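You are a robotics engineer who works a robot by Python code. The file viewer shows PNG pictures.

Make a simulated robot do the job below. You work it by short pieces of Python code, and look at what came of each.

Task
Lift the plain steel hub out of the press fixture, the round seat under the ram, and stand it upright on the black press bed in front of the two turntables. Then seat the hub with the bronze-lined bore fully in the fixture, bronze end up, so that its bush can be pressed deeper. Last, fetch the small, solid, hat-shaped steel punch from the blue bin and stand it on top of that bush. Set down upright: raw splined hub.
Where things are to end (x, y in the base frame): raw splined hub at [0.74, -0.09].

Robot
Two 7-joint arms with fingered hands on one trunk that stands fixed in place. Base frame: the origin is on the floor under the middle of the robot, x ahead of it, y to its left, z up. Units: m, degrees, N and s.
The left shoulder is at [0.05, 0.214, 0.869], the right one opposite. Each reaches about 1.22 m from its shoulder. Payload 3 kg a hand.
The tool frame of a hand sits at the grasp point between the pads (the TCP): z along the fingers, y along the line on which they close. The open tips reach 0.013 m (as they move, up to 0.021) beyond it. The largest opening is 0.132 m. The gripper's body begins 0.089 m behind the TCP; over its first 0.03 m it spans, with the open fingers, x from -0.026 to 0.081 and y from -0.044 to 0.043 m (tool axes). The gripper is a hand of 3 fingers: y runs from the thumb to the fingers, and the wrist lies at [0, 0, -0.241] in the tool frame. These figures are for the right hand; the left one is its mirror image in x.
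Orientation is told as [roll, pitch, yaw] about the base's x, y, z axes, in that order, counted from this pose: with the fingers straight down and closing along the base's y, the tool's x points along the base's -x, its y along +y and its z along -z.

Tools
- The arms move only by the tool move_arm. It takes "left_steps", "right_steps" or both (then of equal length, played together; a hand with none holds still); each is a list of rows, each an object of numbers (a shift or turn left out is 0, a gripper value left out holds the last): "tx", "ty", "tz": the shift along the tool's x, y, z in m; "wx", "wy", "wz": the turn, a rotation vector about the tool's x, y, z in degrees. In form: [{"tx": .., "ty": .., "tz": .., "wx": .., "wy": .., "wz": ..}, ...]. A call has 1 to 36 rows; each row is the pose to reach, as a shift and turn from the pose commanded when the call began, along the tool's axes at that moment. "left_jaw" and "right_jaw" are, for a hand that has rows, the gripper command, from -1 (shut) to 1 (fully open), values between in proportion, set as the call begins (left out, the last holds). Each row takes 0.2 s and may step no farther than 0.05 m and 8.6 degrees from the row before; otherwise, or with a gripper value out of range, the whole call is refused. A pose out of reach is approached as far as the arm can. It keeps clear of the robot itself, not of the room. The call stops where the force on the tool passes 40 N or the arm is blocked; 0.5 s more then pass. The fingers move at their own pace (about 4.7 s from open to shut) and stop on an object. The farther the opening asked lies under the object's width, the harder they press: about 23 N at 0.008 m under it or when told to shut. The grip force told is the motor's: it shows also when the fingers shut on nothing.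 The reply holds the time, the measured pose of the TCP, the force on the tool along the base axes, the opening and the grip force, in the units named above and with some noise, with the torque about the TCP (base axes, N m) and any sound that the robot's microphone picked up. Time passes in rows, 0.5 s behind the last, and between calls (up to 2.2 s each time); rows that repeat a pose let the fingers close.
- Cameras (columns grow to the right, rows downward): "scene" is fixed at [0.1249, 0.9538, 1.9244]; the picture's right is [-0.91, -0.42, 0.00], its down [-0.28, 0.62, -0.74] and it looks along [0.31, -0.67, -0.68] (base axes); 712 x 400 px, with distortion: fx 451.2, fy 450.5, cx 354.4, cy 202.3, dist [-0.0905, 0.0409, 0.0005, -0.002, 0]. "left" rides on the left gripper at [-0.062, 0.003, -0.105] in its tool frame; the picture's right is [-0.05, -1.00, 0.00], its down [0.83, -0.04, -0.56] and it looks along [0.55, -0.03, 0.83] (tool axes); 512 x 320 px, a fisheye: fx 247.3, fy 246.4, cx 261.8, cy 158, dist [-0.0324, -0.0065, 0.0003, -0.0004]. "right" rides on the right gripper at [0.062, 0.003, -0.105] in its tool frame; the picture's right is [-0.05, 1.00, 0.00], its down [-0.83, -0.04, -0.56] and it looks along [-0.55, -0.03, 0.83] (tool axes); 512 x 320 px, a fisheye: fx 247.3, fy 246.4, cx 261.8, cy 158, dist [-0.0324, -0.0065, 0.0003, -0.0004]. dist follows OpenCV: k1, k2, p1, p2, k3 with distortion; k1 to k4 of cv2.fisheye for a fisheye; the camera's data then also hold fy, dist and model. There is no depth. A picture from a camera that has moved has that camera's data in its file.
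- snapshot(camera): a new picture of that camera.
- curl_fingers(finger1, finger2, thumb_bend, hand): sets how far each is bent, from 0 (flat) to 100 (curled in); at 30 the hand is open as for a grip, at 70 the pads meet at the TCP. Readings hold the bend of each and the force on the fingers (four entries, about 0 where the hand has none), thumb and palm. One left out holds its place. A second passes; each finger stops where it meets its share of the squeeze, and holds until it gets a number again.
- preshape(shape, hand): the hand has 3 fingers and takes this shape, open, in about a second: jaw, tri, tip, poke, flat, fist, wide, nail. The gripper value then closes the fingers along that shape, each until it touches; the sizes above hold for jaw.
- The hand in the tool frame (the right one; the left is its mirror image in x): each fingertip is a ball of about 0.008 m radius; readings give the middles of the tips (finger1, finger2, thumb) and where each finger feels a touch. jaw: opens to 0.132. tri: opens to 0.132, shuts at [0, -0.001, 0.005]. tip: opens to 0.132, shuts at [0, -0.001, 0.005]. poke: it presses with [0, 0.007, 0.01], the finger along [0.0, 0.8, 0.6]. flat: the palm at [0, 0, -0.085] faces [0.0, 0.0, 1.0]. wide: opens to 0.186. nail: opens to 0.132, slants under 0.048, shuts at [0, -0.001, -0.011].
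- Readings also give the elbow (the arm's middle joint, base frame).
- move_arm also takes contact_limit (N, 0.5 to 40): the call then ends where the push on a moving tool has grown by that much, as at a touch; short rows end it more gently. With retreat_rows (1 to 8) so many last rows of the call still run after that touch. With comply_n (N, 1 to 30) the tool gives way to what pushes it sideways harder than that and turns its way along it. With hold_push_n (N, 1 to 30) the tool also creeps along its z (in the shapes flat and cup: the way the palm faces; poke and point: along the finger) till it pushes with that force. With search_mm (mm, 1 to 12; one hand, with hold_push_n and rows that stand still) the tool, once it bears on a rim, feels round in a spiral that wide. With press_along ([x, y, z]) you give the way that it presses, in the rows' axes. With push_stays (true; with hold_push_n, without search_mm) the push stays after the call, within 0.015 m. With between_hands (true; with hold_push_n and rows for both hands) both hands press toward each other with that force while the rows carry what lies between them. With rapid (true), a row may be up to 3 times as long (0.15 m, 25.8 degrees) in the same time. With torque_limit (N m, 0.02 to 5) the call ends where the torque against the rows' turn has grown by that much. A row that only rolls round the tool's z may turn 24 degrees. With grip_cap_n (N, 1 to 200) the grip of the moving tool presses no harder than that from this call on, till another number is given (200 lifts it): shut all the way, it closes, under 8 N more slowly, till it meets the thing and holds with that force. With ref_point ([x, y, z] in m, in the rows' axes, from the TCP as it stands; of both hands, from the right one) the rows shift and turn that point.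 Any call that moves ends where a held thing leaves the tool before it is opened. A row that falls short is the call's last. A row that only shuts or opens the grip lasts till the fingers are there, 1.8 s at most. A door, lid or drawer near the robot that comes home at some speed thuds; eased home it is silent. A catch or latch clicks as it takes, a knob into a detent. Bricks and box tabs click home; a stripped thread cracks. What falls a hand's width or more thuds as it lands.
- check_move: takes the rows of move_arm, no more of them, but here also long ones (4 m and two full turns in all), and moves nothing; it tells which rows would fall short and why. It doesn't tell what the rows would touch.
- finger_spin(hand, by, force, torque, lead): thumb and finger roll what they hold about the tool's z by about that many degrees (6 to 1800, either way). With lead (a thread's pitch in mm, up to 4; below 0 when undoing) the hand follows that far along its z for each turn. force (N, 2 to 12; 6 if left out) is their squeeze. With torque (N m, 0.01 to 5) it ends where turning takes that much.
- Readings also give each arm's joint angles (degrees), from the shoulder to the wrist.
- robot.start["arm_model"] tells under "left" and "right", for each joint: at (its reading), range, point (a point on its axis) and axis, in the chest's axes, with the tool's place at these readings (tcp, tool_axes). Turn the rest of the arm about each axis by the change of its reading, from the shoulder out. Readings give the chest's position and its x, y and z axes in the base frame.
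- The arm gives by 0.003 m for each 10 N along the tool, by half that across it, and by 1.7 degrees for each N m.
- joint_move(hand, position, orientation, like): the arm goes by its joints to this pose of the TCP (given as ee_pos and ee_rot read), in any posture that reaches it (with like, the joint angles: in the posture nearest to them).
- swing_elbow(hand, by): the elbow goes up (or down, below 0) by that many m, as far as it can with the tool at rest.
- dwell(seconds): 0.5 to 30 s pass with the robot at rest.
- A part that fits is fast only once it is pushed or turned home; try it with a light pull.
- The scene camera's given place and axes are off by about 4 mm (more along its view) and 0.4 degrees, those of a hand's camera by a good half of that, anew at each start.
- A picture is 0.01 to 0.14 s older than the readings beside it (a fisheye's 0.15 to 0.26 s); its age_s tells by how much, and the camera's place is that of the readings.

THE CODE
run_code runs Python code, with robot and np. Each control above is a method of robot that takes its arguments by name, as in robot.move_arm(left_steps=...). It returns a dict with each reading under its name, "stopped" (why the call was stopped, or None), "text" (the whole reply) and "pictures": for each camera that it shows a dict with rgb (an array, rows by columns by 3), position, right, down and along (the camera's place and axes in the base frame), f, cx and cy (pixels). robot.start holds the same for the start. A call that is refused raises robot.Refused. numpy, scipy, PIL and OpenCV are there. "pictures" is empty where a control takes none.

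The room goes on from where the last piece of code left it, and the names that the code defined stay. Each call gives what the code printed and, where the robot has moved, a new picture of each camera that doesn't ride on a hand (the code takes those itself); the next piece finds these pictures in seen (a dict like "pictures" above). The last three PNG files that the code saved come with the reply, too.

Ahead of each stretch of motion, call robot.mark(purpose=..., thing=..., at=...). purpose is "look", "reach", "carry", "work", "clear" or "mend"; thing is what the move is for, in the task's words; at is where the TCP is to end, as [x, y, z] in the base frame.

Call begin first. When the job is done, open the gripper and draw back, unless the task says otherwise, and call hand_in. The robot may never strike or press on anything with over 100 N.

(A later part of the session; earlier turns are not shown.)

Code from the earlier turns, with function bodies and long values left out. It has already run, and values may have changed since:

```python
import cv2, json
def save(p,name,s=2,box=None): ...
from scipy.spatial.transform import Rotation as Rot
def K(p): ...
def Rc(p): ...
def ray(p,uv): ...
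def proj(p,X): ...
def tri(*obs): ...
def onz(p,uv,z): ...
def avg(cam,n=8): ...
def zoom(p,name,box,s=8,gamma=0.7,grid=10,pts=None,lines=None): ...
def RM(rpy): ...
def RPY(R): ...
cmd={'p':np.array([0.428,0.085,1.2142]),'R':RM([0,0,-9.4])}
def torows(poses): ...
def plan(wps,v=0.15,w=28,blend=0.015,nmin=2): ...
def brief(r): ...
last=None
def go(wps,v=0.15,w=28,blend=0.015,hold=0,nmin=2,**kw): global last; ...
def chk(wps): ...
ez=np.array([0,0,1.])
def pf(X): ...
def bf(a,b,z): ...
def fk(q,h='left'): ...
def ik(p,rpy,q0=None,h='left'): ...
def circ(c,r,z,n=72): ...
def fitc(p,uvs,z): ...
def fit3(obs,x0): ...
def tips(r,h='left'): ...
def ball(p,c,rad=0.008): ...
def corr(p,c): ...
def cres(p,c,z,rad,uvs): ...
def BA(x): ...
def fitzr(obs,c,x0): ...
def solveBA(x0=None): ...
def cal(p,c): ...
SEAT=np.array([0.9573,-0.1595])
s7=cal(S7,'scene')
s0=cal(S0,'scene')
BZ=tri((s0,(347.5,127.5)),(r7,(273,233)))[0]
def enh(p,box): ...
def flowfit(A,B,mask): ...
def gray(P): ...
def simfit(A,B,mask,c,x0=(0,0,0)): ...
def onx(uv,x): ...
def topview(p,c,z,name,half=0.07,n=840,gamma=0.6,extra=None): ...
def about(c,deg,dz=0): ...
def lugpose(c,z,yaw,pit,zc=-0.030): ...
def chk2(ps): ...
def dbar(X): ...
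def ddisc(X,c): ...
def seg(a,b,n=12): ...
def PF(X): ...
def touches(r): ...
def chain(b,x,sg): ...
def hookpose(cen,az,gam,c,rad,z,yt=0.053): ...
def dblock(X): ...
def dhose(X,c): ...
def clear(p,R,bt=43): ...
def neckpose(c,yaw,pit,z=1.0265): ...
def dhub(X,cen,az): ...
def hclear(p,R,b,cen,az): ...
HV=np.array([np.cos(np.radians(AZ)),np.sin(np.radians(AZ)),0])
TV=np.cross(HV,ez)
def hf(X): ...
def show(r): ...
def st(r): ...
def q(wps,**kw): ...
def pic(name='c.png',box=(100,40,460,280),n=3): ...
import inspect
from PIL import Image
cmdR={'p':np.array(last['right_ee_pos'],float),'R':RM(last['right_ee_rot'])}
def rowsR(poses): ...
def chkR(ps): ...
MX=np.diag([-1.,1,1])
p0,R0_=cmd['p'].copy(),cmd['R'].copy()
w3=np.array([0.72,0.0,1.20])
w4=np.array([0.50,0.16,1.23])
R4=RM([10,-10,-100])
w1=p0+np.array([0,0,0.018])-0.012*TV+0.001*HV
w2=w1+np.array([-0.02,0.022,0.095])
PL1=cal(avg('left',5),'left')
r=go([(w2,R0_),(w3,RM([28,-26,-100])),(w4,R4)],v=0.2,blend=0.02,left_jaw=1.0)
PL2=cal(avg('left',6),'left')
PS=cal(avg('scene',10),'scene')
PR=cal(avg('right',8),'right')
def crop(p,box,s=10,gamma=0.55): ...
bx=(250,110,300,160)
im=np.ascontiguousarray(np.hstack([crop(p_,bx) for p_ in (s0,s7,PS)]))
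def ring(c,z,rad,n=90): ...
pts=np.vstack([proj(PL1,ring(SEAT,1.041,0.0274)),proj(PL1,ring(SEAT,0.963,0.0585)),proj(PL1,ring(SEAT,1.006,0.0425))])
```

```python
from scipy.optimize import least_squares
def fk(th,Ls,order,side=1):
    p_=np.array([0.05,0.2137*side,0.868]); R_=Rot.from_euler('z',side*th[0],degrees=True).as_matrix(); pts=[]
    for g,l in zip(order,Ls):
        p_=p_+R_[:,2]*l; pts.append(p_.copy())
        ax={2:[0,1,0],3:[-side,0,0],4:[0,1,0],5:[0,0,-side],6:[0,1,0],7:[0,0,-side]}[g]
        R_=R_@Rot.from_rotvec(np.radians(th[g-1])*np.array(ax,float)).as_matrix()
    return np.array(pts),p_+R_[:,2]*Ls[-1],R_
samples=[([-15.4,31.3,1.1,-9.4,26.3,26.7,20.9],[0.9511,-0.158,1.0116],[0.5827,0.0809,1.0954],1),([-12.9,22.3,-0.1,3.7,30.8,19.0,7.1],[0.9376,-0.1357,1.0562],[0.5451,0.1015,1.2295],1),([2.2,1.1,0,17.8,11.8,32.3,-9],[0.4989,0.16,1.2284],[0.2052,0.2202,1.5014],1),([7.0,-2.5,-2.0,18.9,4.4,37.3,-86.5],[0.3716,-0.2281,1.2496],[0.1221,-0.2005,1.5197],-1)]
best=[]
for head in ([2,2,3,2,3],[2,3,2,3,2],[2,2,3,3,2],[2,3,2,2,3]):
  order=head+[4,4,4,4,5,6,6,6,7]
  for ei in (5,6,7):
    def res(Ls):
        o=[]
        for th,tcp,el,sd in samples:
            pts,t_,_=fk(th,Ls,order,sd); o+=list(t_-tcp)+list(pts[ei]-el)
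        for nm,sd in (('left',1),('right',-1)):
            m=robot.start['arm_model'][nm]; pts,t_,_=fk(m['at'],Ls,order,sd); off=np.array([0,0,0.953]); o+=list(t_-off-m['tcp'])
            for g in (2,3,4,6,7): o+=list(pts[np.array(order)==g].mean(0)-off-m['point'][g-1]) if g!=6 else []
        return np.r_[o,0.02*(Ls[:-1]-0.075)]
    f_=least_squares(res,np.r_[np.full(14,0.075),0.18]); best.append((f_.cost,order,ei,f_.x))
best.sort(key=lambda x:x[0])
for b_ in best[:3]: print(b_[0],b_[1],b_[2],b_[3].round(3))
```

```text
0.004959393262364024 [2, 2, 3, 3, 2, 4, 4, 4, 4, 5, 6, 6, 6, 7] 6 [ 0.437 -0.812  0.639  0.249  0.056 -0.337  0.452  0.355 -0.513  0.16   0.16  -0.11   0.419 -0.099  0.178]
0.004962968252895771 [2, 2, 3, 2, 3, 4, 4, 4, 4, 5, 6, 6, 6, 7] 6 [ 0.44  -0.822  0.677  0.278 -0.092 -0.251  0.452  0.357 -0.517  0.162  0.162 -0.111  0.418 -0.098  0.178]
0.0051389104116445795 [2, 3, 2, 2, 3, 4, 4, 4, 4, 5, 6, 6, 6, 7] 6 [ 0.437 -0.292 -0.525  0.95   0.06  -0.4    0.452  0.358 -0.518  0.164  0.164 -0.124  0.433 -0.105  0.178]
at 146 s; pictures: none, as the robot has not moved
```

```python
order=[2,2,2,3,3,4,4,4,4,5,6,6,6,7]
def res(Ls):
    o=[]
    for th,tcp,el,sd in samples:
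        pts,t_,_=fk(th,Ls,order,sd); o+=list(t_-tcp)+list(pts[8]-el)
    for nm,sd in (('left',1),('right',-1)):
        m=robot.start['arm_model'][nm]; pts,t_,_=fk(m['at'],Ls,order,sd); off=np.array([0,0,0.953]); o+=list(t_-off-m['tcp'])
        for g in (2,3,4,5,6,7): o+=list(pts[np.array(order)==g][-1]-off-m['point'][g-1])
    return np.r_[o,0.02*(Ls[:-1]-0.075)]
f_=least_squares(res,np.r_[np.full(14,0.075),0.18]); LS=f_.x; print(f_.cost,LS.round(4),np.abs(f_.fun).max())
def fk2(th,side):
    th=np.array(th,float).copy(); th[6]*=side
    return fk(th,LS,order,side)
TOOL={}
for nm,sd in (('left',1),('right',-1)):
    m=robot.start['arm_model'][nm]; _,_,R_=fk2(m['at'],sd); TOOL[sd]=R_.T@np.array(m['tool_axes']).T; print(TOOL[sd].round(3))
print(RPY(fk2(samples[0][0],1)[2]@TOOL[1]))
def ik(P,side,th0,w=0.0003):
    def rs(th):
        pts,t_,R_=fk2(th,side); return np.r_[t_-P[0],0.2*Rot.from_matrix((R_@TOOL[side])@P[1].T).as_rotvec(),w*np.radians(th-np.array(th0))*np.array([1,3,2,4,1,3,1])*10]
    f=least_squares(rs,np.array(th0,float),bounds=np.array(robot.start['arm_model']['left']['range']).T); return f.x,np.linalg.norm(f.fun[:6])
for az in (-50,-60,-90,-120,-130,-140):
    for c_ in (-0.5,-0.6,-0.7):
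        P=hookpose(SEAT,az,0,c_,0.04,1.031,0.04); zt=P[1][:,2]
        th,e=ik(P,-1,[-4,15,0,8,0,20,90])
        print(az,c_,RPY(P[1]).round(),th.round(),round(e,4),np.min(clear(P[0],P[1]@MX,50),1),chkR([P])[:130])
```

```text
1.4348423040417642e-05 [0.0871 0.0767 0.0728 0.0733 0.0781 0.0858 0.059  0.0829 0.0761 0.0763 0.068  0.0714 0.0787 0.06   0.1813] 0.002454029709223482
[[-0. -1.  0.]
 [ 1. -0.  0.]
 [-0.  0.  1.]]
[[ 0.117  0.993 -0.   ]
 [-0.993  0.117  0.   ]
 [ 0.     0.     1.   ]]
[  37.97571891  -35.65359344 -100.93958792]
-50 -0.5 [   0.   30. -140.] [  3.  26.   1.  -5.  20.  31. 135.] 0.0186 [ 53  64  82 129] right hand would fall short: row 1 (row 1: the arm can't take that pose from this posture; short by 0.073 m and 15.0 degrees; no c
-50 -0.6 [   0.   37. -140.] [  4.  26.   1.  -4.  25.  30. 137.] 0.0037 [ 50  53  70 119] right hand would fall short: row 1 (row 1: the arm can't take that pose from this posture; short by 0.014 m and 3.0 degrees; no cl
-50 -0.7 [   0.   44. -140.] [  4.  22.   2.   4.  32.  23. 149.] 0.0001 [ 43  41  56 109] every row is in reach
-60 -0.5 [   0.   30. -150.] [  1.  26.   1.  -5.  15.  31. 125.] 0.0103 [ 48  66  80 128] right hand would fall short: row 1 (row 1: the arm can't take that pose from this posture; short by 0.038 m and 8.0 degrees; no cl
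-60 -0.6 [   0.   37. -150.] [  3.  22.   0.   2.  20.  25. 131.] 0.0002 [ 48  55  68 119] every row is in reach
-60 -0.7 [   0.   44. -150.] [ -2.  20.   4.   8.  25.  19. 142.] 0.0001 [ 49  42  54 107] every row is in reach
-90 -0.5 [  0.  30. 180.] [-4. 25. -0. -3. -2. 29. 93.] 0.0012 [ 42  64  81 127] every row is in reach
-90 -0.6 [  0.  37. 180.] [-4. 20. -0.  6. -3. 20. 91.] 0.0 [ 39  54  69 118] every row is in reach
-90 -0.7 [  0.  44. 180.] [-3. 17. -1. 11. -4. 13. 89.] 0.0001 [ 36  41  55 107] every row is in reach
-120 -0.5 [  0.  30. 150.] [ -9.  26.  -1.  -5. -19.  31.  62.] 0.0158 [ 53  64  79 127] right hand would fall short: row 1 (row 1: joint 6, 7 at its end (1 is at the shoulder); short by 0.197 m and 51.0 degrees; no cle
-120 -0.6 [  0.  37. 150.] [-11.  25.  -1.  -2. -24.  29.  58.] 0.0009 [ 47  55  68 120] right hand would fall short: row 1 (row 1: joint 7 at its end (1 is at the shoulder); short by 0.188 m and 48.0 degrees; another p
-120 -0.7 [  0.  44. 150.] [ -9.  21.  -3.   5. -30.  22.  46.] 0.0001 [ 41  45  57 112] right hand would fall short: row 1 (row 1: joint 7 at its end (1 is at the shoulder); short by 0.17 m and 43.0 degrees; another po
-130 -0.5 [  0.  30. 140.] [-10.  26.  -1.  -5. -23.  31.  52.] 0.0255 [ 61  63  71 127] right hand would fall short: row 1 (row 1: joint 6, 7 at its end (1 is at the shoulder); short by 0.186 m and 45.0 degrees; no cle
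-130 -0.6 [  0.  37. 140.] [-12.  26.  -1.  -4. -29.  30.  50.] 0.0122 [ 55  51  58 121] right hand would fall short: row 1 (row 1: joint 7 at its end (1 is at the shoulder); short by 0.178 m and 43.0 degrees; no clear 
-130 -0.7 [  0.  44. 140.] [-14.  25.  -1.  -1. -36.  27.  44.] 0.0004 [ 47  37  44 110] right hand would fall short: row 1 (row 1: joint 7 at its end (1 is at the shoulder); short by 0.16 m and 39.0 degrees; another po
-140 -0.5 [  0.  30. 130.] [-11.  26.  -1.  -5. -27.  32.  43.] 0.037 [ 69  65  65 126] right hand would fall short: row 1 (row 1: joint 6, 7 at its end (1 is at the shoulder); short by 0.179 m and 40.0 degrees; no cle
-140 -0.6 [  0.  37. 130.] [-13.  27.  -2.  -4. -33.  31.  41.] 0.0264 [ 62  51  50 122] right hand would fall short: row 1 (row 1: joint 6, 7 at its end (1 is at the shoulder); short by 0.169 m and 38.0 degrees; no cle
-140 -0.7 [  0.  44. 130.] [-15.  27.  -2.  -4. -40.  30.  39.] 0.0154 [ 53  34  33 108] right hand would fall short: row 1 (row 1: joint 7 at its end (1 is at the shoulder); short by 0.155 m and 36.0 degrees; no clear
at 146 s; pictures: scene
```

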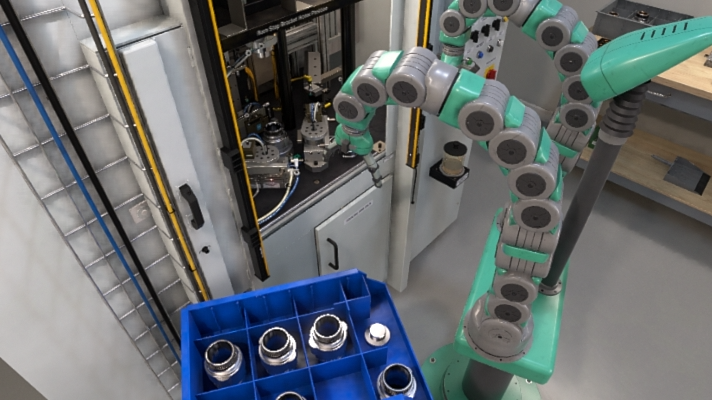

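```python
def fk2(th,side): return fk(np.array(th,float),LS,order,side)
for nm,sd in (('left',1),('right',-1)):
    m=robot.start['arm_model'][nm]; _,_,R_=fk2(m['at'],sd); TOOL[sd]=(R_.T@np.array(m['tool_axes']).T); print(TOOL[sd].round(3)); TOOL[sd]=TOOL[sd].round()
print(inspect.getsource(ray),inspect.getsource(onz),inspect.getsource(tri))
zoom(PR,'r.png',(120,60,420,320),5,gamma=0.6,grid=20)
zoom(s0,'s.png',(320,0,520,220),5,gamma=0.7,grid=20)
```

```text
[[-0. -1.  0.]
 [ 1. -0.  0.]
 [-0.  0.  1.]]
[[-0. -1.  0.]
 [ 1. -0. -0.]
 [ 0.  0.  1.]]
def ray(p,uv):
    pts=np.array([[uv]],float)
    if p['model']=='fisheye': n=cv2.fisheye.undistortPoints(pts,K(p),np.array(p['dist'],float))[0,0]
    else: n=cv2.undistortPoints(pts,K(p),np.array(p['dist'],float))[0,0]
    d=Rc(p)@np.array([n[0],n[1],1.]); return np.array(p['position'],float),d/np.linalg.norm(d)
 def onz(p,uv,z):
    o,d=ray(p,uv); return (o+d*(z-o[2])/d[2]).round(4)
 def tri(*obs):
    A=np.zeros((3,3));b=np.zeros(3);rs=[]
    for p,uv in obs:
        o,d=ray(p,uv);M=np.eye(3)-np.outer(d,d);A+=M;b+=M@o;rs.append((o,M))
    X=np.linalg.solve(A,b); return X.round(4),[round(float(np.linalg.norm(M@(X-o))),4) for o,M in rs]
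at 146 s; pictures: r.png, s.png
```

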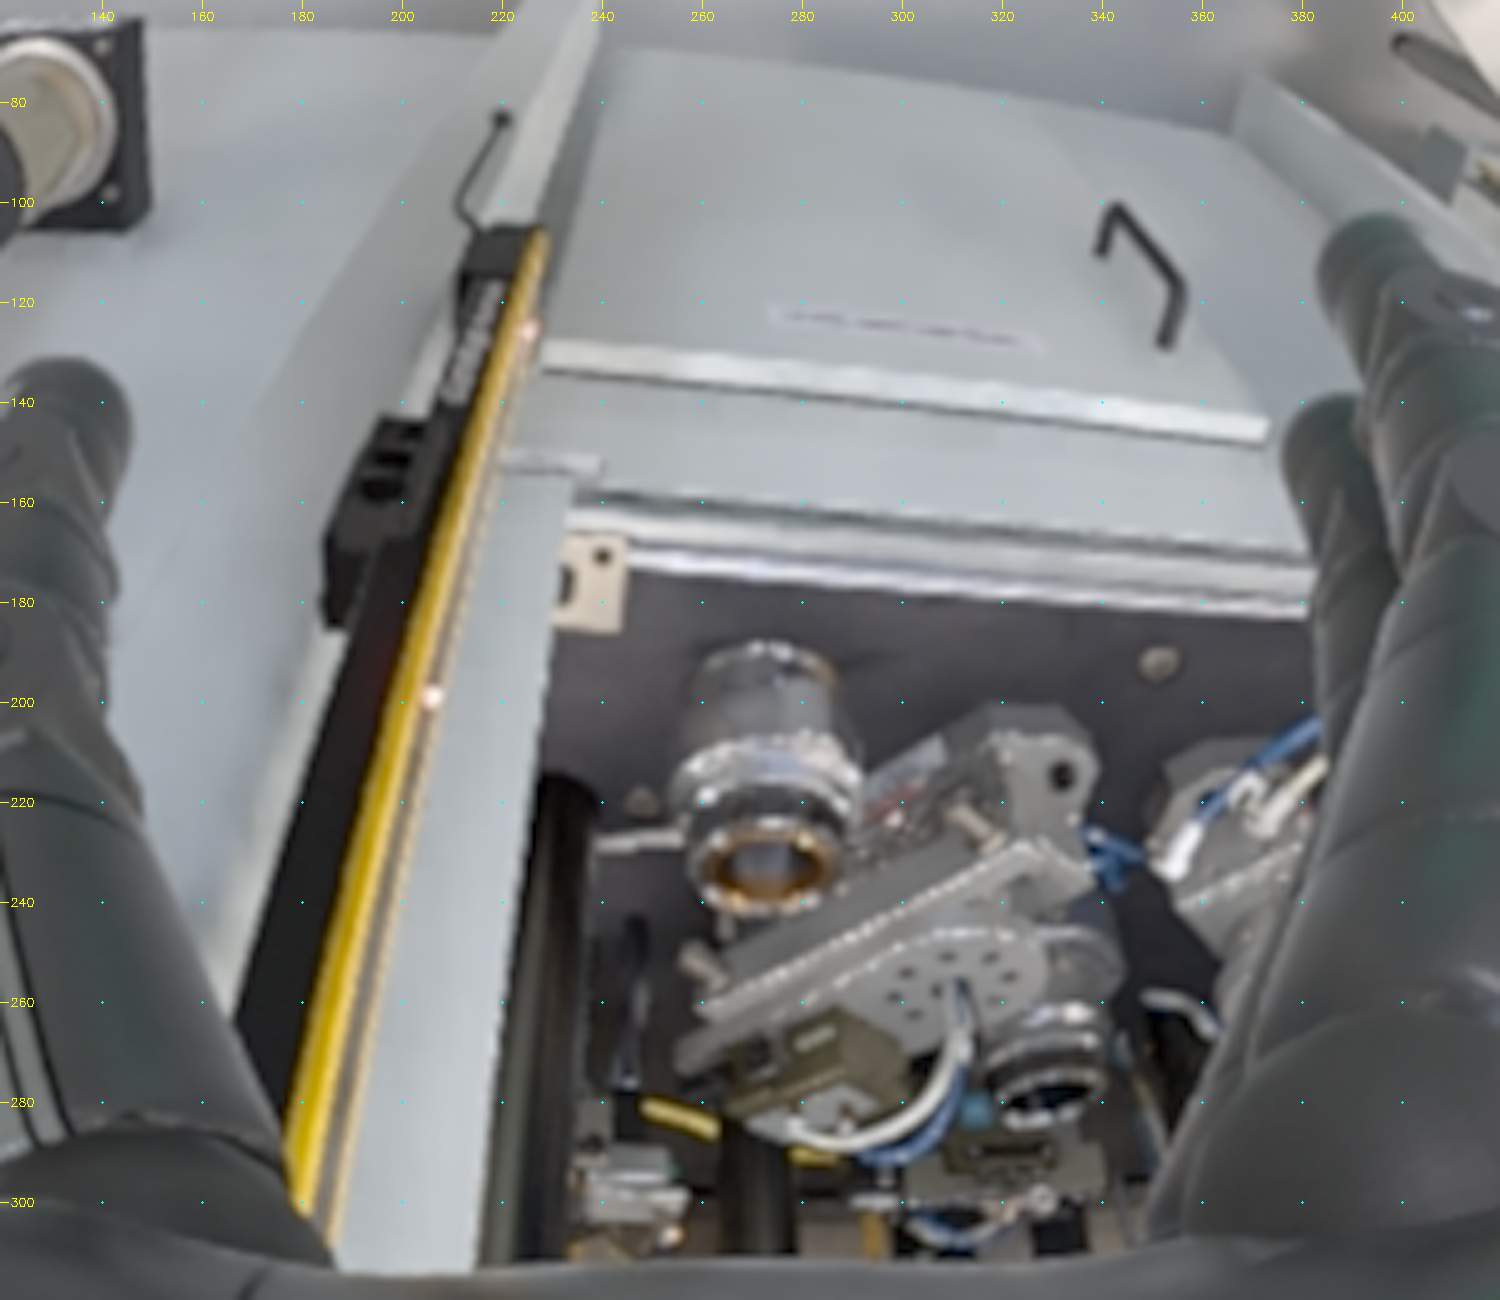

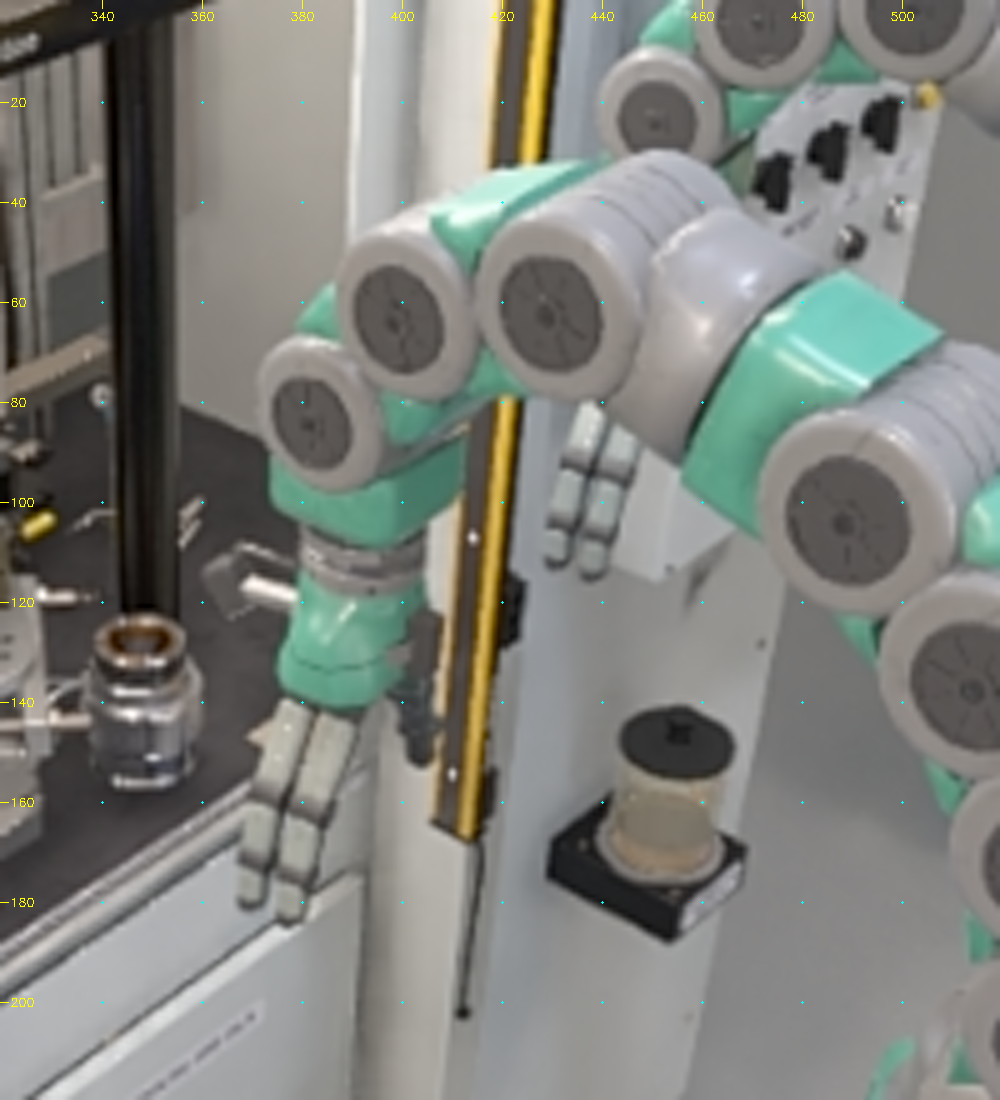

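```python
def vtri(*obs):
    A_=[];b_=[]
    for p_,uv in obs:
        o,d=ray(p_,uv); n_=np.array([-d[1],d[0]]); n_/=np.linalg.norm(n_); A_.append(n_); b_.append(n_@o[:2])
    return np.linalg.lstsq(np.array(A_),np.array(b_),rcond=None)[0].round(3)
print('led',tri((PR,(206,199)),(s0,(414,107))),tri((PR,(226,125.5)),(s0,(410,154.3))))
print('curtain inner edge',vtri((PR,(208.5,199)),(s0,(411,107))),'front',vtri((PR,(201,199)),(s0,(419,107))))
print('jamb',vtri((PR,(224,240)),(s0,(390,30))))
print('col',vtri((PR,(238,240)),(s0,(349,80))))
print('col2 base',onz(s0,(288,127),0.918))
POSTS=np.array([[0.50,-0.317],[0.475,-0.315],[0.60,-0.35],[0.765,-0.385]])
def armclear(th,side=-1):
    pts,t_,_=fk2(th,side); d=np.linalg.norm(pts[:,None,:2]-POSTS[None],axis=2).min(0)
    X=PF(pts); cr=np.linalg.norm(np.c_[np.maximum(-0.15-X[:,0],0),np.maximum(1.40-X[:,2],0)],axis=1).min()
    return (1000*d).round(),round(1000*cr)
Pn=hookpose(SEAT,-52,0,-0.72,0.04,1.031,0.04); print(RPY(Pn[1]))
path=[(cmdR['p'],cmdR['R']),(np.array([0.43,-0.15,1.25]),RM([0,5,-60])),(np.array([0.55,-0.12,1.24]),RM([-8,10,-110])),(np.array([0.72,-0.12,1.21]),RM([-5,28,-150])),(np.array([0.88,-0.15,1.15]),RM([0,42,-150])),(Pn[0]+[-0.015,-0.008,0.05],Pn[1]),Pn,hookpose(SEAT,-90,0,-0.72,0.04,1.031,0.04),hookpose(SEAT,-130,0,-0.72,0.04,1.031,0.04)]
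th=np.array(last['right_joint angles'])
for P in path:
    th,e=ik(P,-1,th); print(P[0].round(3),th.round(),round(e,4),armclear(th),clear(P[0],P[1]@MX,40)[1:3])
print(chkR(path[1:]))
```

```text
led (array([ 0.4937, -0.3201,  1.1456]), [0.0003, 0.0003]) (array([ 0.4928, -0.319 ,  0.9513]), [0.0008, 0.0008])
curtain inner edge [ 0.505 -0.323] front [ 0.475 -0.315]
jamb [ 0.595 -0.333]
col [ 0.752 -0.364]
col2 base [ 1.0153 -0.3356  0.918 ]
[   0.           46.05448044 -142.        ]
[ 0.372 -0.228  1.25 ] [  7.  -2.  -2.  19.   4.  37. -86.] 0.0 (array([156., 135., 259., 423.]), 384) [[543, 476, 563, 336, 574], [561, 493, 585, 352, 593]]
[ 0.43 -0.15  1.25] [  6.   1.  -5.  16.  16.  39. -29.] 0.0001 (array([160., 151., 242., 390.]), 338) [[479, 420, 490, 335, 496], [507, 448, 518, 352, 522]]
[ 0.55 -0.12  1.24] [-6.  7.  2. 11. 10. 39. 28.] 0.01 (array([124., 114., 182., 299.]), 228) [[384, 334, 391, 317, 389], [412, 362, 420, 339, 417]]
[ 0.72 -0.12  1.21] [-3.  9.  3. 11. 13. 28. 60.] 0.0001 (array([ 92.,  95., 138., 232.]), 136) [[292, 247, 309, 275, 301], [315, 274, 328, 296, 320]]
[ 0.88 -0.15  1.15] [-3. 15.  5.  9. 18. 22. 52.] 0.0 (array([ 78.,  73.,  96., 156.]), 78) [[180, 160, 200, 205, 192], [198, 175, 225, 226, 217]]
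[ 0.94  -0.169  1.084] [ 0. 20.  5.  5. 30. 23. 38.] 0.0001 (array([48., 56., 60., 92.]), 113) [[104, 88, 152, 158, 158], [120, 101, 179, 185, 186]]
[ 0.955 -0.161  1.034] [-1. 21.  5.  6. 31. 21. 35.] 0.0 (array([62., 58., 69., 96.]), 159) [[53, 39, 115, 119, 131], [68, 52, 142, 146, 159]]
[ 0.954 -0.16   1.034] [ 4. 17. -6. 12.  2. 12. 98.] 0.0002 (array([140., 138., 180., 226.]), 176) [[53, 39, 67, 89, 84], [67, 52, 95, 108, 103]]
[ 0.955 -0.158  1.034] [-12.  24.  -3.   1. -37.  26. 147.] 0.0004 (array([219., 207., 281., 324.]), 184) [[57, 55, 41, 82, 34], [81, 83, 56, 94, 41]]
right hand would fall short: row 2, 8 (row 2: joint 6 at its end (1 is at the shoulder); short by 0.082 m and 33.0 degrees; another posture of the arm reaches the last pose)
at 146 s; pictures: scene
```

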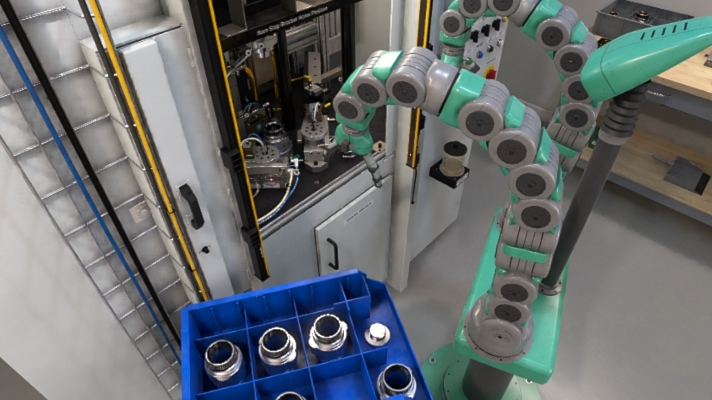

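```python
cmdL=cmd
def goR(wps,v=0.15,w=28,blend=0.015,hold=0,nmin=2,check=False,**kw):
    global cmd,last
    cmd=cmdR
    try: poses=plan(wps,v,w,blend,nmin)
    finally: cmd=cmdL
    poses+=[poses[-1]]*hold
    if check: print(len(poses),chkR(poses)); return poses
    r_=robot.move_arm(right_steps=rowsR(poses),**kw); last=r_
    if r_['stopped'] or 'hold_push_n' in kw or 'comply_n' in kw: cmdR['p']=np.array(r_['right_ee_pos'],float); cmdR['R']=RM(r_['right_ee_rot'])
    else: cmdR['p'],cmdR['R']=poses[-1]
    sr(r_); return r_
AZ=-73.; CEN=np.array(SEAT[:2],float)
def sr(r_,hand='right'):
    C=cmdR if hand=='right' else cmdL; g=lambda k,d=None:r_.get(hand+'_'+k,d)
    h=np.array([np.cos(np.radians(AZ)),np.sin(np.radians(AZ)),0]); M=np.array([h,np.cross(h,ez),ez]); p_=np.array(g('ee_pos')); R_=RM(g('ee_rot'))
    print('t',r_['t'],'stop',r_['stopped'],g('ee_pos'),g('ee_rot'),'gam',np.degrees(np.arcsin(R_[2,1])).round(1),'err',(1000*M@(p_-C['p'])).round(1),np.degrees(M@Rot.from_matrix(R_@C['R'].T).as_rotvec()).round(1))
    print('  F',(M@np.array(g('force'))).round(1),None if g('mean force') is None else (M@np.array(g('mean force'))).round(1),'T',(M@np.array(g('wrist_torque'))).round(2),'ff',g('finger forces'),'grip',g('grasp_force'),'open',g('opening'),'bend',g('bend'),[ (k,v) for k,v in r_.items() if 'sound' in k])
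    for i in range(3):
        tp=np.array(g('fingertips')[i]); tc=g('touch',[None]*3)[i]
        print('   ',(M@(p_+R_@tp-np.r_[CEN,0])).round(4),tp[1:],None if tc is None else (1000*M@R_@(np.array(tc)-tp)).round(1))
    print('  joints',g('joint angles'),armclear(g('joint angles'),-1 if hand=='right' else 1))
def tilt(yaw,tl,hd=0): 
    ax=np.array([np.sin(np.radians(hd)),-np.cos(np.radians(hd)),0]); return Rot.from_rotvec(np.radians(tl)*ax).as_matrix()@RM([0,0,yaw])
Pn=hookpose(SEAT,-78,0,-0.68,0.04,1.031,0.04)
wp=[([0.46,-0.16,1.25],tilt(-55,10,5)),([0.60,-0.135,1.235],tilt(-115,25,5)),([0.76,-0.14,1.20],tilt(-170,38,8))]
poses=goR(wp,v=0.2,w=35,blend=0.03,check=True)
th=np.array(last['right_joint angles'])
for P in poses[::3]+[poses[-1],(np.array([0.90,-0.155,1.13]),Pn[1]),Pn]:
    th,e=ik(P,-1,th); print(np.round(P[0],3),th.round(),round(e,4),armclear(th))
```

```text
26 every row is in reach
[ 0.376 -0.225  1.25 ] [  7.  -2.  -2.  19.   5.  37. -84.] 0.0 (array([155., 135., 257., 422.]), 382)
[ 0.411 -0.198  1.25 ] [  9.  -2.  -5.  18.  12.  36. -66.] 0.0 (array([154., 137., 251., 411.]), 368)
[ 0.45  -0.168  1.25 ] [ 11.  -1.  -8.  18.  19.  34. -45.] 0.0 (array([164., 152., 251., 403.]), 354)
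[ 0.495 -0.154  1.246] [ 13.  -1. -10.  18.  25.  32. -26.] 0.0 (array([162., 154., 239., 384.]), 328)
[ 0.542 -0.145  1.241] [ 16.  -0. -12.  18.  31.  30.  -7.] 0.0 (array([160., 155., 225., 362.]), 300)
[ 0.589 -0.137  1.236] [ 18.   1. -14.  17.  35.  28.  13.] 0.0 (array([168., 167., 221., 345.]), 273)
[ 0.644 -0.136  1.225] [ 20.   2. -15.  17.  40.  26.  32.] 0.0 (array([166., 162., 205., 313.]), 232)
[ 0.702 -0.138  1.213] [ 23.   4. -17.  16.  44.  23.  50.] 0.0 (array([155., 156., 191., 280.]), 190)
[ 0.754 -0.14   1.201] [ 25.   5. -18.  15.  45.  21.  69.] 0.0 (array([160., 156., 189., 259.]), 158)
[ 0.76 -0.14  1.2 ] [ 25.   5. -18.  15.  45.  21.  72.] 0.0 (array([160., 157., 190., 257.]), 154)
[ 0.9   -0.155  1.13 ] [ 24.  14. -16.   9.  32.  18.  77.] 0.0001 (array([118., 111., 147., 198.]), 105)
[ 0.955 -0.16   1.034] [ 22.  18. -15.   8.  24.  16.  79.] 0.0 (array([ 98.,  94., 135., 185.]), 158)
at 146 s; pictures: scene
```

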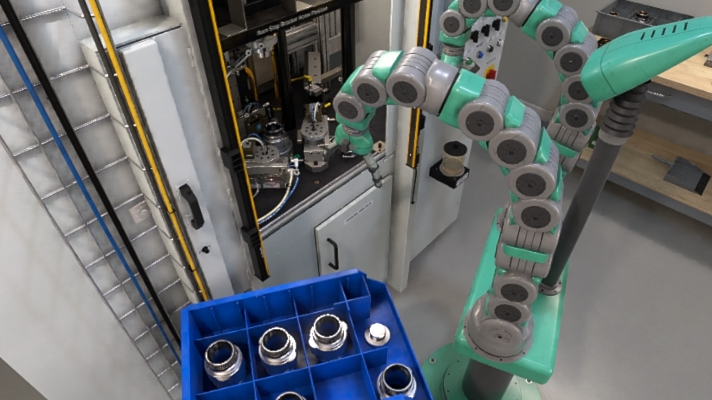

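```python
robot.mark(purpose='reach',thing='raw splined hub',at=[float(x) for x in Pn[0]])
r=goR(wp,v=0.2,w=35,blend=0.03,right_jaw=0.45)
PR1=cal(avg('right',5),'right'); zoom(PR1,'r.png',(0,0,512,320),3,gamma=0.6,grid=20,pts=proj(PR1,ring(SEAT,1.041,0.0274,30)))
```

```text
t 151.4 stop None [0.7597, -0.1398, 1.2011] [1.6, 38.0, -169.1] gam 1.3 err [-0.3  0.2  1.1] [0.  0.  0.3]
  F [ 0.2 -0.   0.6] None T [-0.01  0.03  0.03] ff [0.1, 0.0, 0.0, 0.0, 0.0, 0.0] grip 0.1 open 0.0928 bend [41.0, 41.0, 42.0] []
    [-0.0199  0.1779  1.2058] [0.0557 0.0048] None
    [-0.0218  0.1964  1.191 ] [0.0558 0.005 ] None
    [-0.1328  0.1739  1.1968] [-0.057   0.0038] None
  joints [26.9, 5.3, -19.3, 14.3, 47.9, 21.1, 71.1] (array([162., 159., 192., 258.]), 154)
at 151 s; pictures: scene, r.png
```

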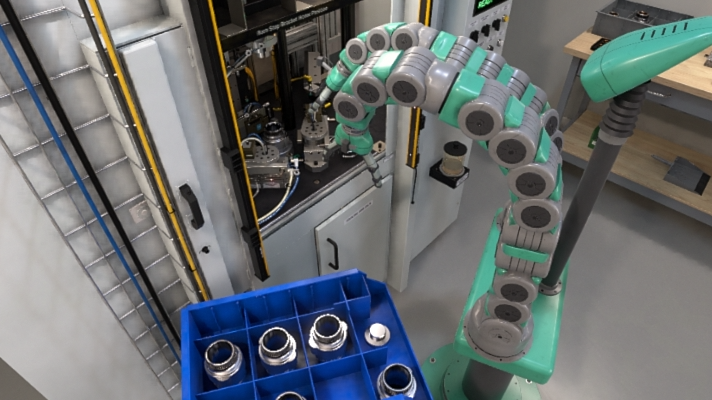

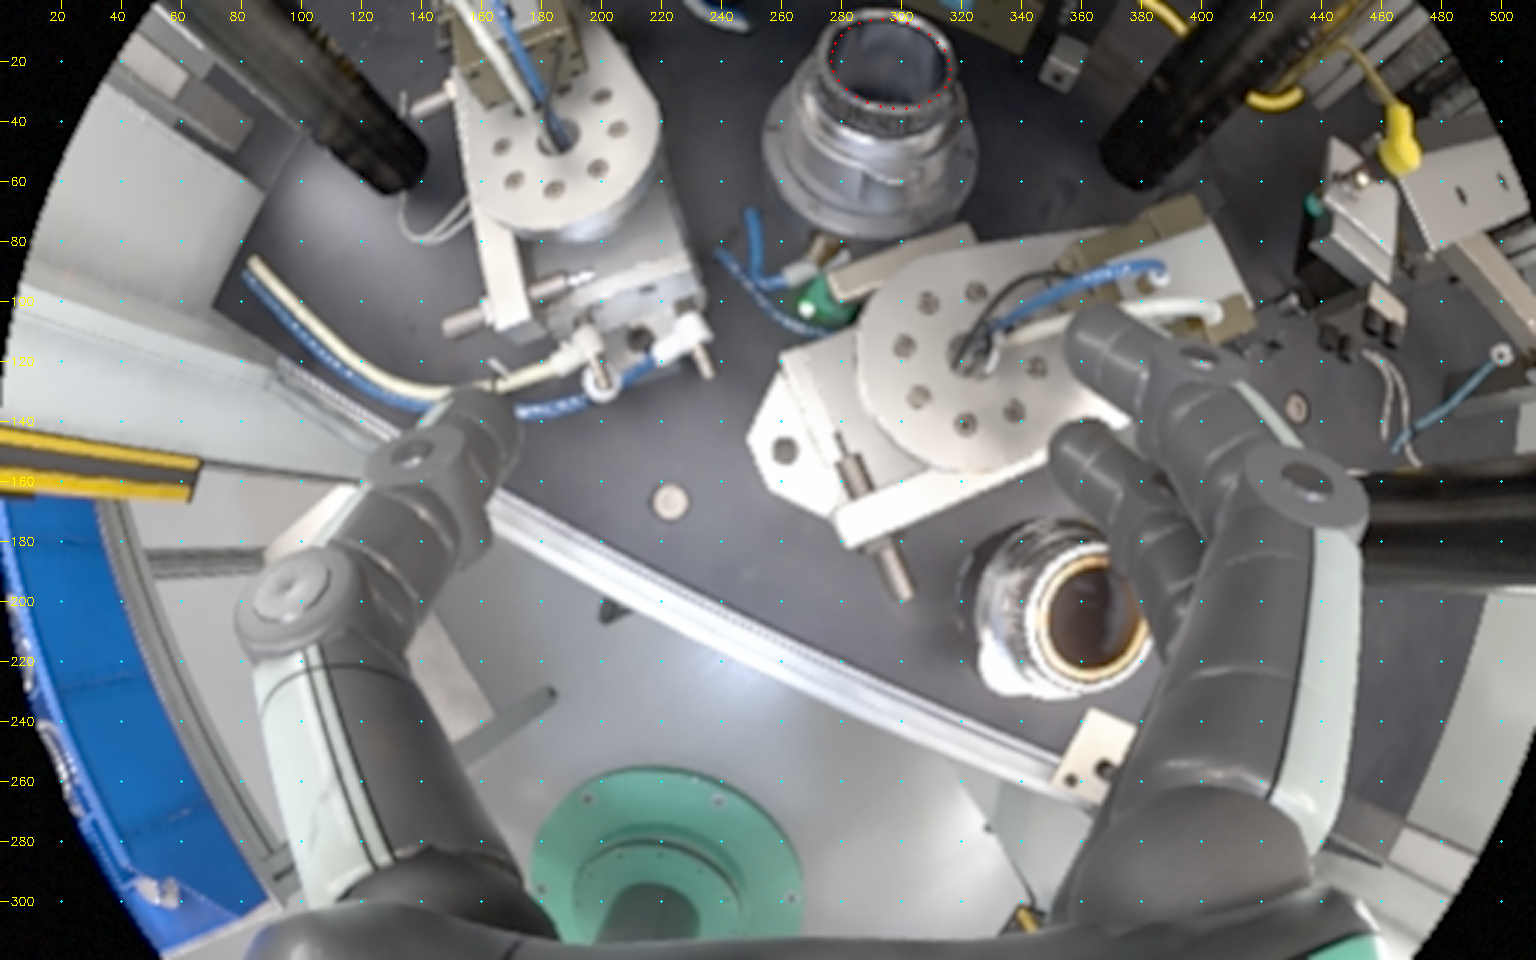

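```python
topview(PR1,SEAT,1.002,'t.png',extra=[0.0425,0.05]); topview(PR1,BZ,0.989,'tb.png',half=0.12,extra=[0.0425,0.05])
NP=lambda az,c=-0.68,z=1.031,cen=SEAT: hookpose(cen,az,0,c,0.04,z,0.04)
Pn=NP(-80)
wp=[(Pn[0]+[-0.05,-0.004,0.085],Pn[1]),(Pn[0]+[-0.01,-0.002,0.025],Pn[1]),Pn]
poses=goR(wp+[NP(-100),NP(-124)],v=0.15,check=True)
th=np.array(last['right_joint angles'])
for P in poses[::2]+[poses[-1]]:
    th,e=ik(P,-1,th); print(np.round(P[0],3),th.round(),round(e,4),armclear(th),np.min(clear(P[0],P[1]@MX,45),1))
```

```text
19 every row is in reach
[ 0.769 -0.141  1.195] [ 27.   6. -19.  14.  48.  21.  71.] 0.0 (array([158., 155., 189., 252.]), 149) [163 222 244 255]
[ 0.811 -0.148  1.171] [ 28.   8. -20.  13.  46.  20.  73.] 0.0 (array([145., 149., 175., 229.]), 131) [130 187 207 228]
[ 0.862 -0.157  1.143] [ 29.  11. -19.  11.  40.  19.  76.] 0.0 (array([128., 128., 163., 209.]), 112) [ 94 153 169 198]
[ 0.909 -0.163  1.11 ] [ 27.  15. -18.   8.  32.  18.  80.] 0.0001 (array([113., 106., 146., 194.]), 119) [ 74 118 133 167]
[ 0.942 -0.162  1.061] [ 25.  17. -17.   7.  25.  17.  83.] 0.0 (array([100., 101., 141., 193.]), 141) [ 47  70  84 128]
[ 0.955 -0.16   1.034] [ 23.  18. -17.   7.  17.  16.  93.] 0.0 (array([114., 107., 156., 210.]), 162) [ 35  45  58 109]
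[ 0.955 -0.159  1.034] [ 19.  19. -17.   7.   3.  17. 112.] 0.0001 (array([138., 127., 188., 246.]), 168) [ 34  44  60 110]
[ 0.955 -0.159  1.034] [ 14.  20. -15.   5. -10.  20. 128.] 0.0001 (array([154., 146., 215., 273.]), 170) [ 36  46  66 111]
[ 0.955 -0.158  1.034] [  5.  22. -12.   3. -22.  24. 139.] 0.0001 (array([175., 165., 237., 297.]), 171) [ 41  48  61 114]
[ 0.955 -0.158  1.034] [ -1.  23.  -9.   1. -28.  26. 142.] 0.0001 (array([189., 176., 251., 309.]), 171) [ 44  44  54 115]
[ 0.955 -0.158  1.034] [ -1.  23.  -9.   1. -28.  26. 142.] 0.0 (array([189., 176., 251., 309.]), 171) [ 44  44  54 115]
at 151 s; pictures: scene, t.png, tb.png
```

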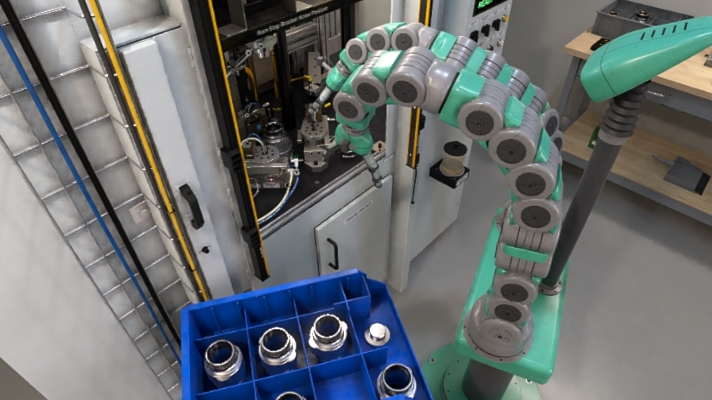

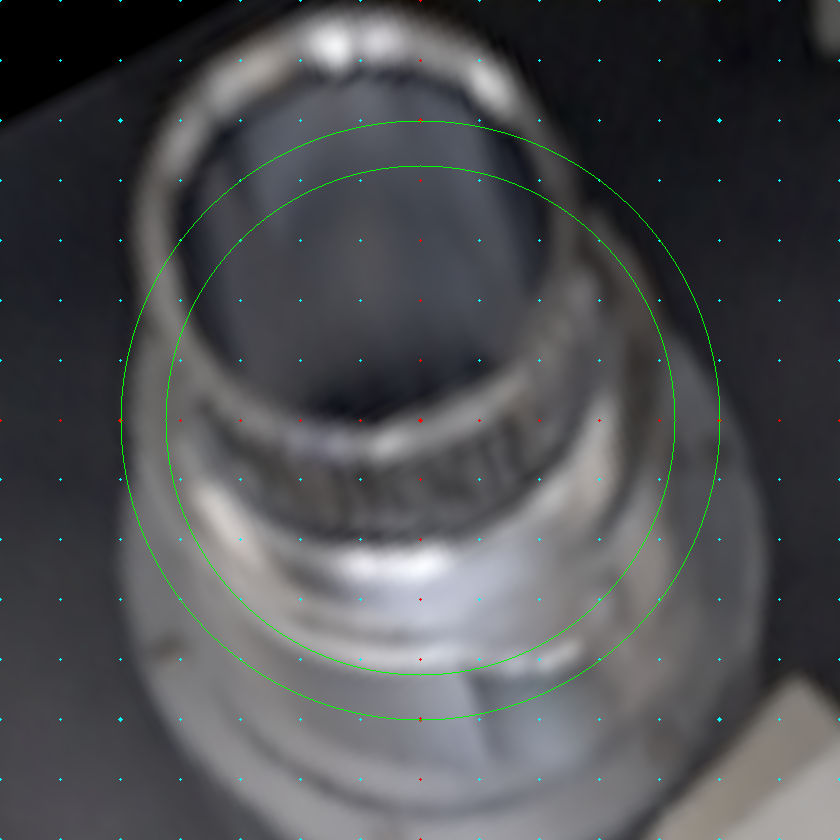

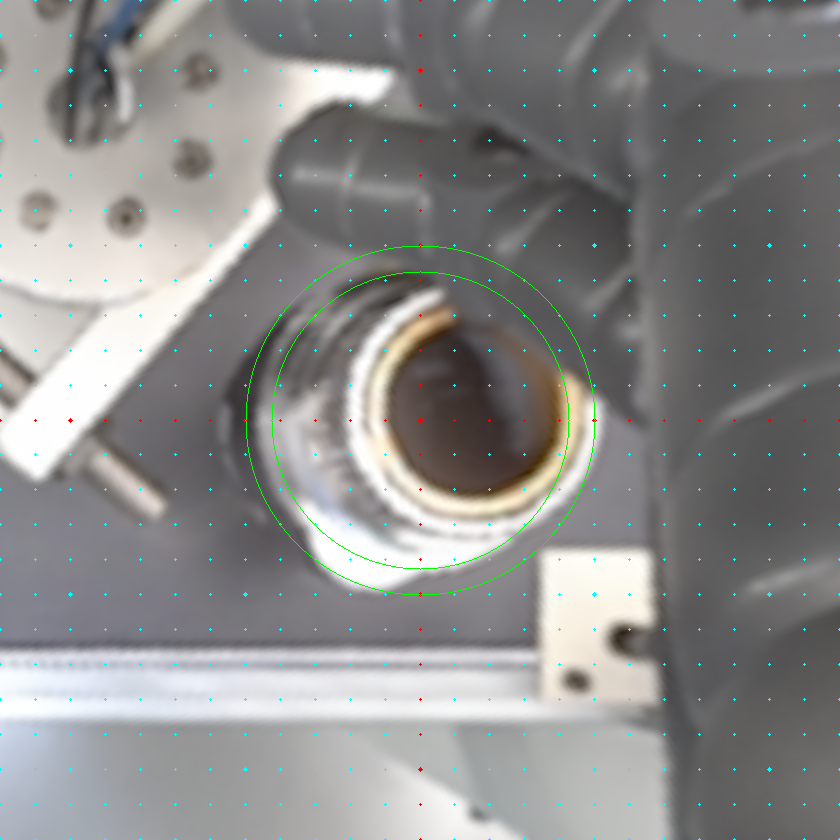

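```python
r=goR(wp,v=0.15)
PR2=cal(avg('right',3),'right'); zoom(PR2,'r.png',(0,0,512,320),3,gamma=0.6,grid=20,pts=proj(PR2,ring(SEAT,1.041,0.0274,30)))
```

```text
t 154.0 stop None [0.9551, -0.1601, 1.0347] [-0.1, 42.8, -170.3] gam -0.1 err [ 0.3 -0.4  0.8] [-0.  -0.1 -0.2]
  F [-0.3 -0.2  0.1] None T [ 0.   -0.01 -0.01] ff [0.1, 0.1, 0.1, 0.0, 0.1, 0.0] grip 0.1 open 0.0928 bend [41.0, 41.0, 42.0] []
    [ 0.0567 -0.0025  1.0391] [0.0557 0.0048] None
    [0.0546 0.0147 1.0228] [0.0558 0.005 ] None
    [-0.0563 -0.0074  1.0319] [-0.057   0.0038] None
  joints [30.1, 19.4, -20.2, 4.8, 22.1, 17.6, 87.4] (array([ 91.,  82., 133., 191.]), 161)
at 154 s; pictures: scene, r.png
```

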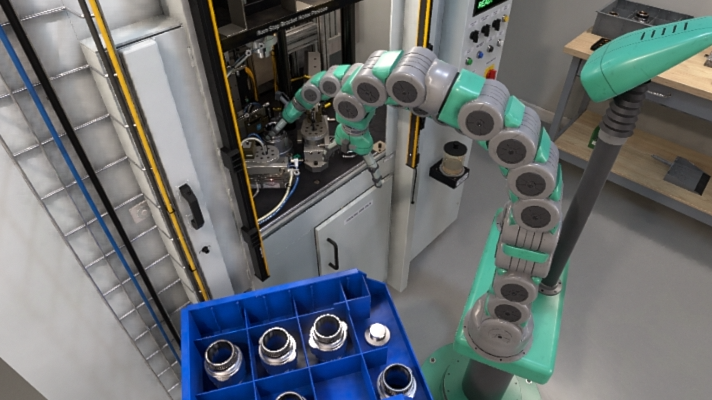

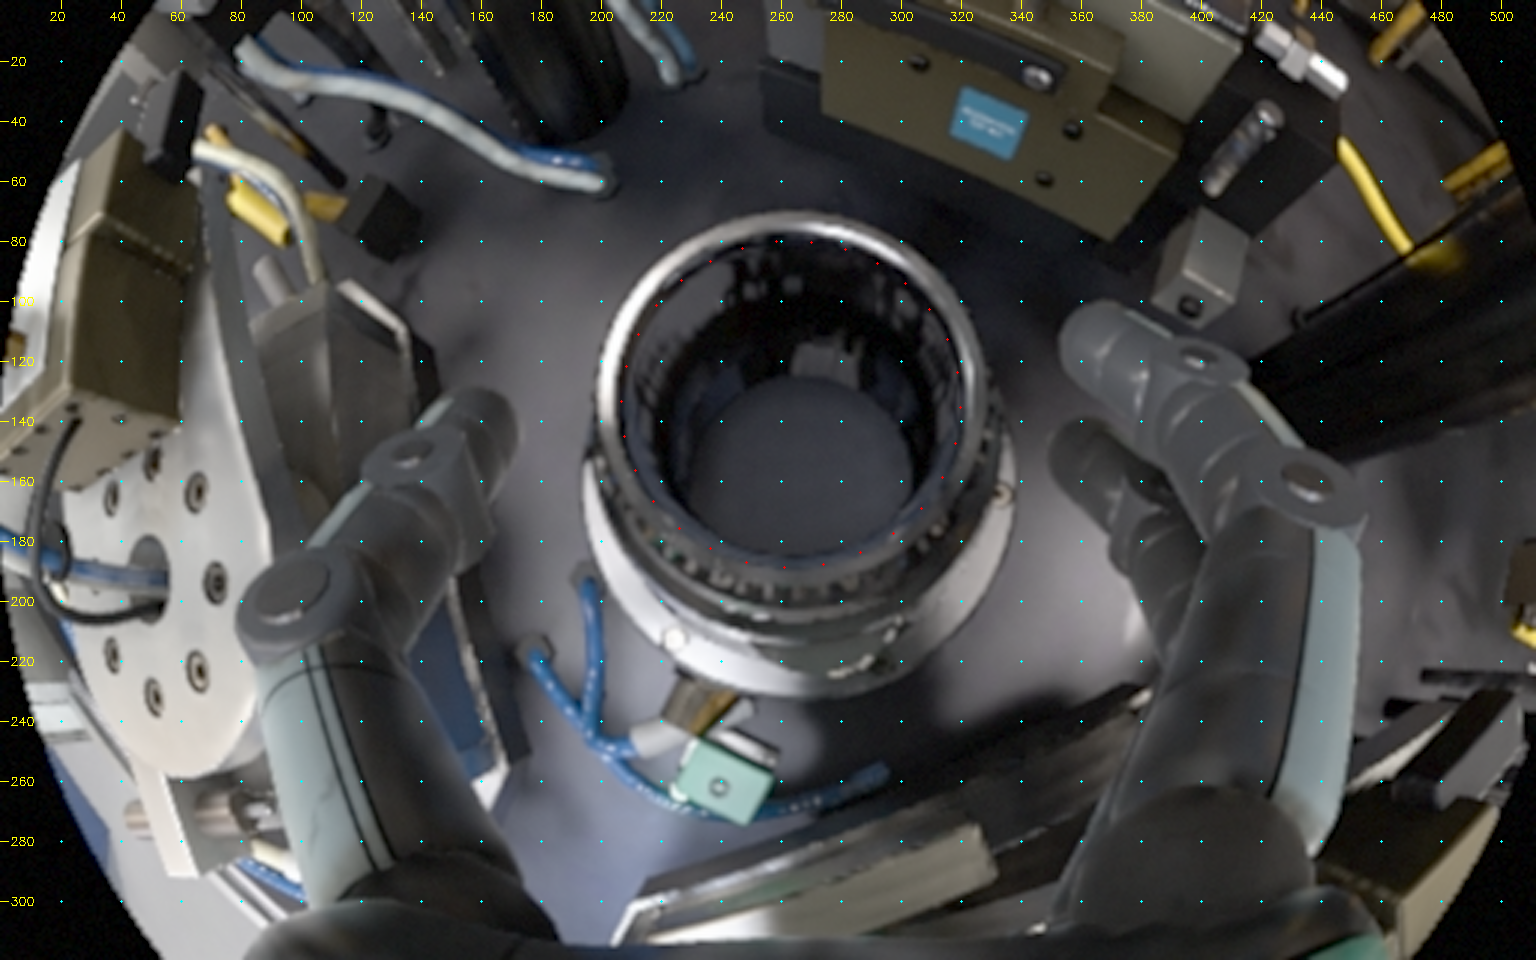

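```python
robot.mark(purpose='work',thing='raw splined hub',at=[float(x) for x in NP(-124)[0]])
r=goR([Pn],hold=4,right_jaw=-0.3)
r=goR([NP(-102,z=1.032),NP(-124,z=1.032)],w=28)
PR3=cal(avg('right',3),'right'); topview(PR3,SEAT,1.002,'t.png',extra=[0.0425,0.05])
```

```text
t 156.5 stop None [0.9546, -0.1601, 1.0349] [0.3, 42.8, -170.1] gam 0.2 err [0.1 0.1 1. ] [-0.1  0.2 -0.3]
  F [ 3.1 -0.2  1.6] [ 2.  -0.3  0.6] T [-0.09  0.21 -0.07] ff [12.4, 11.8, 0.0, 0.0, 20.6, 0.0] grip 23.1 open 0.0605 bend [52.0, 51.0, 51.0] []
    [ 0.0389 -0.0047  1.0395] [0.0379 0.0052] [-5.3  1.4  0.6]
    [0.0388 0.0127 1.0245] [0.0399 0.0044] [-3.9 -0.6 -4.3]
    [-0.0388 -0.0045  1.032 ] [-0.0392  0.0036] [ 4.7  0.5 -0.3]
  joints [29.8, 19.4, -20.1, 4.8, 21.4, 17.7, 87.7] (array([ 92.,  83., 135., 193.]), 160)
t 158.8 stop None [0.954, -0.1574, 1.0362] [0.9, 42.4, 147.4] gam 0.7 err [-0.9  0.8  1.3] [-0.8  0.1  0.8]
  F [ 2.  -0.7  3. ] None T [-0.36  0.16  0.29] ff [14.2, 16.0, 0.1, 0.0, 21.9, 0.1] grip 23.2 open 0.0592 bend [52.0, 53.0, 51.0] []
    [0.0318 0.0235 1.0409] [0.0384 0.0059] [-5.5 -1.9 -1.9]
    [0.0159 0.0351 1.0257] [0.037  0.0038] [ 0.4 -2.9 -3.2]
    [-0.0263 -0.029   1.033 ] [-0.0392  0.0036] [ 4.8  4.6 -0.4]
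  joints [5.2, 25.6, -12.8, -3.1, -27.9, 29.2, 138.5] (array([171., 159., 239., 310.]), 172)
at 159 s; pictures: scene, t.png
```

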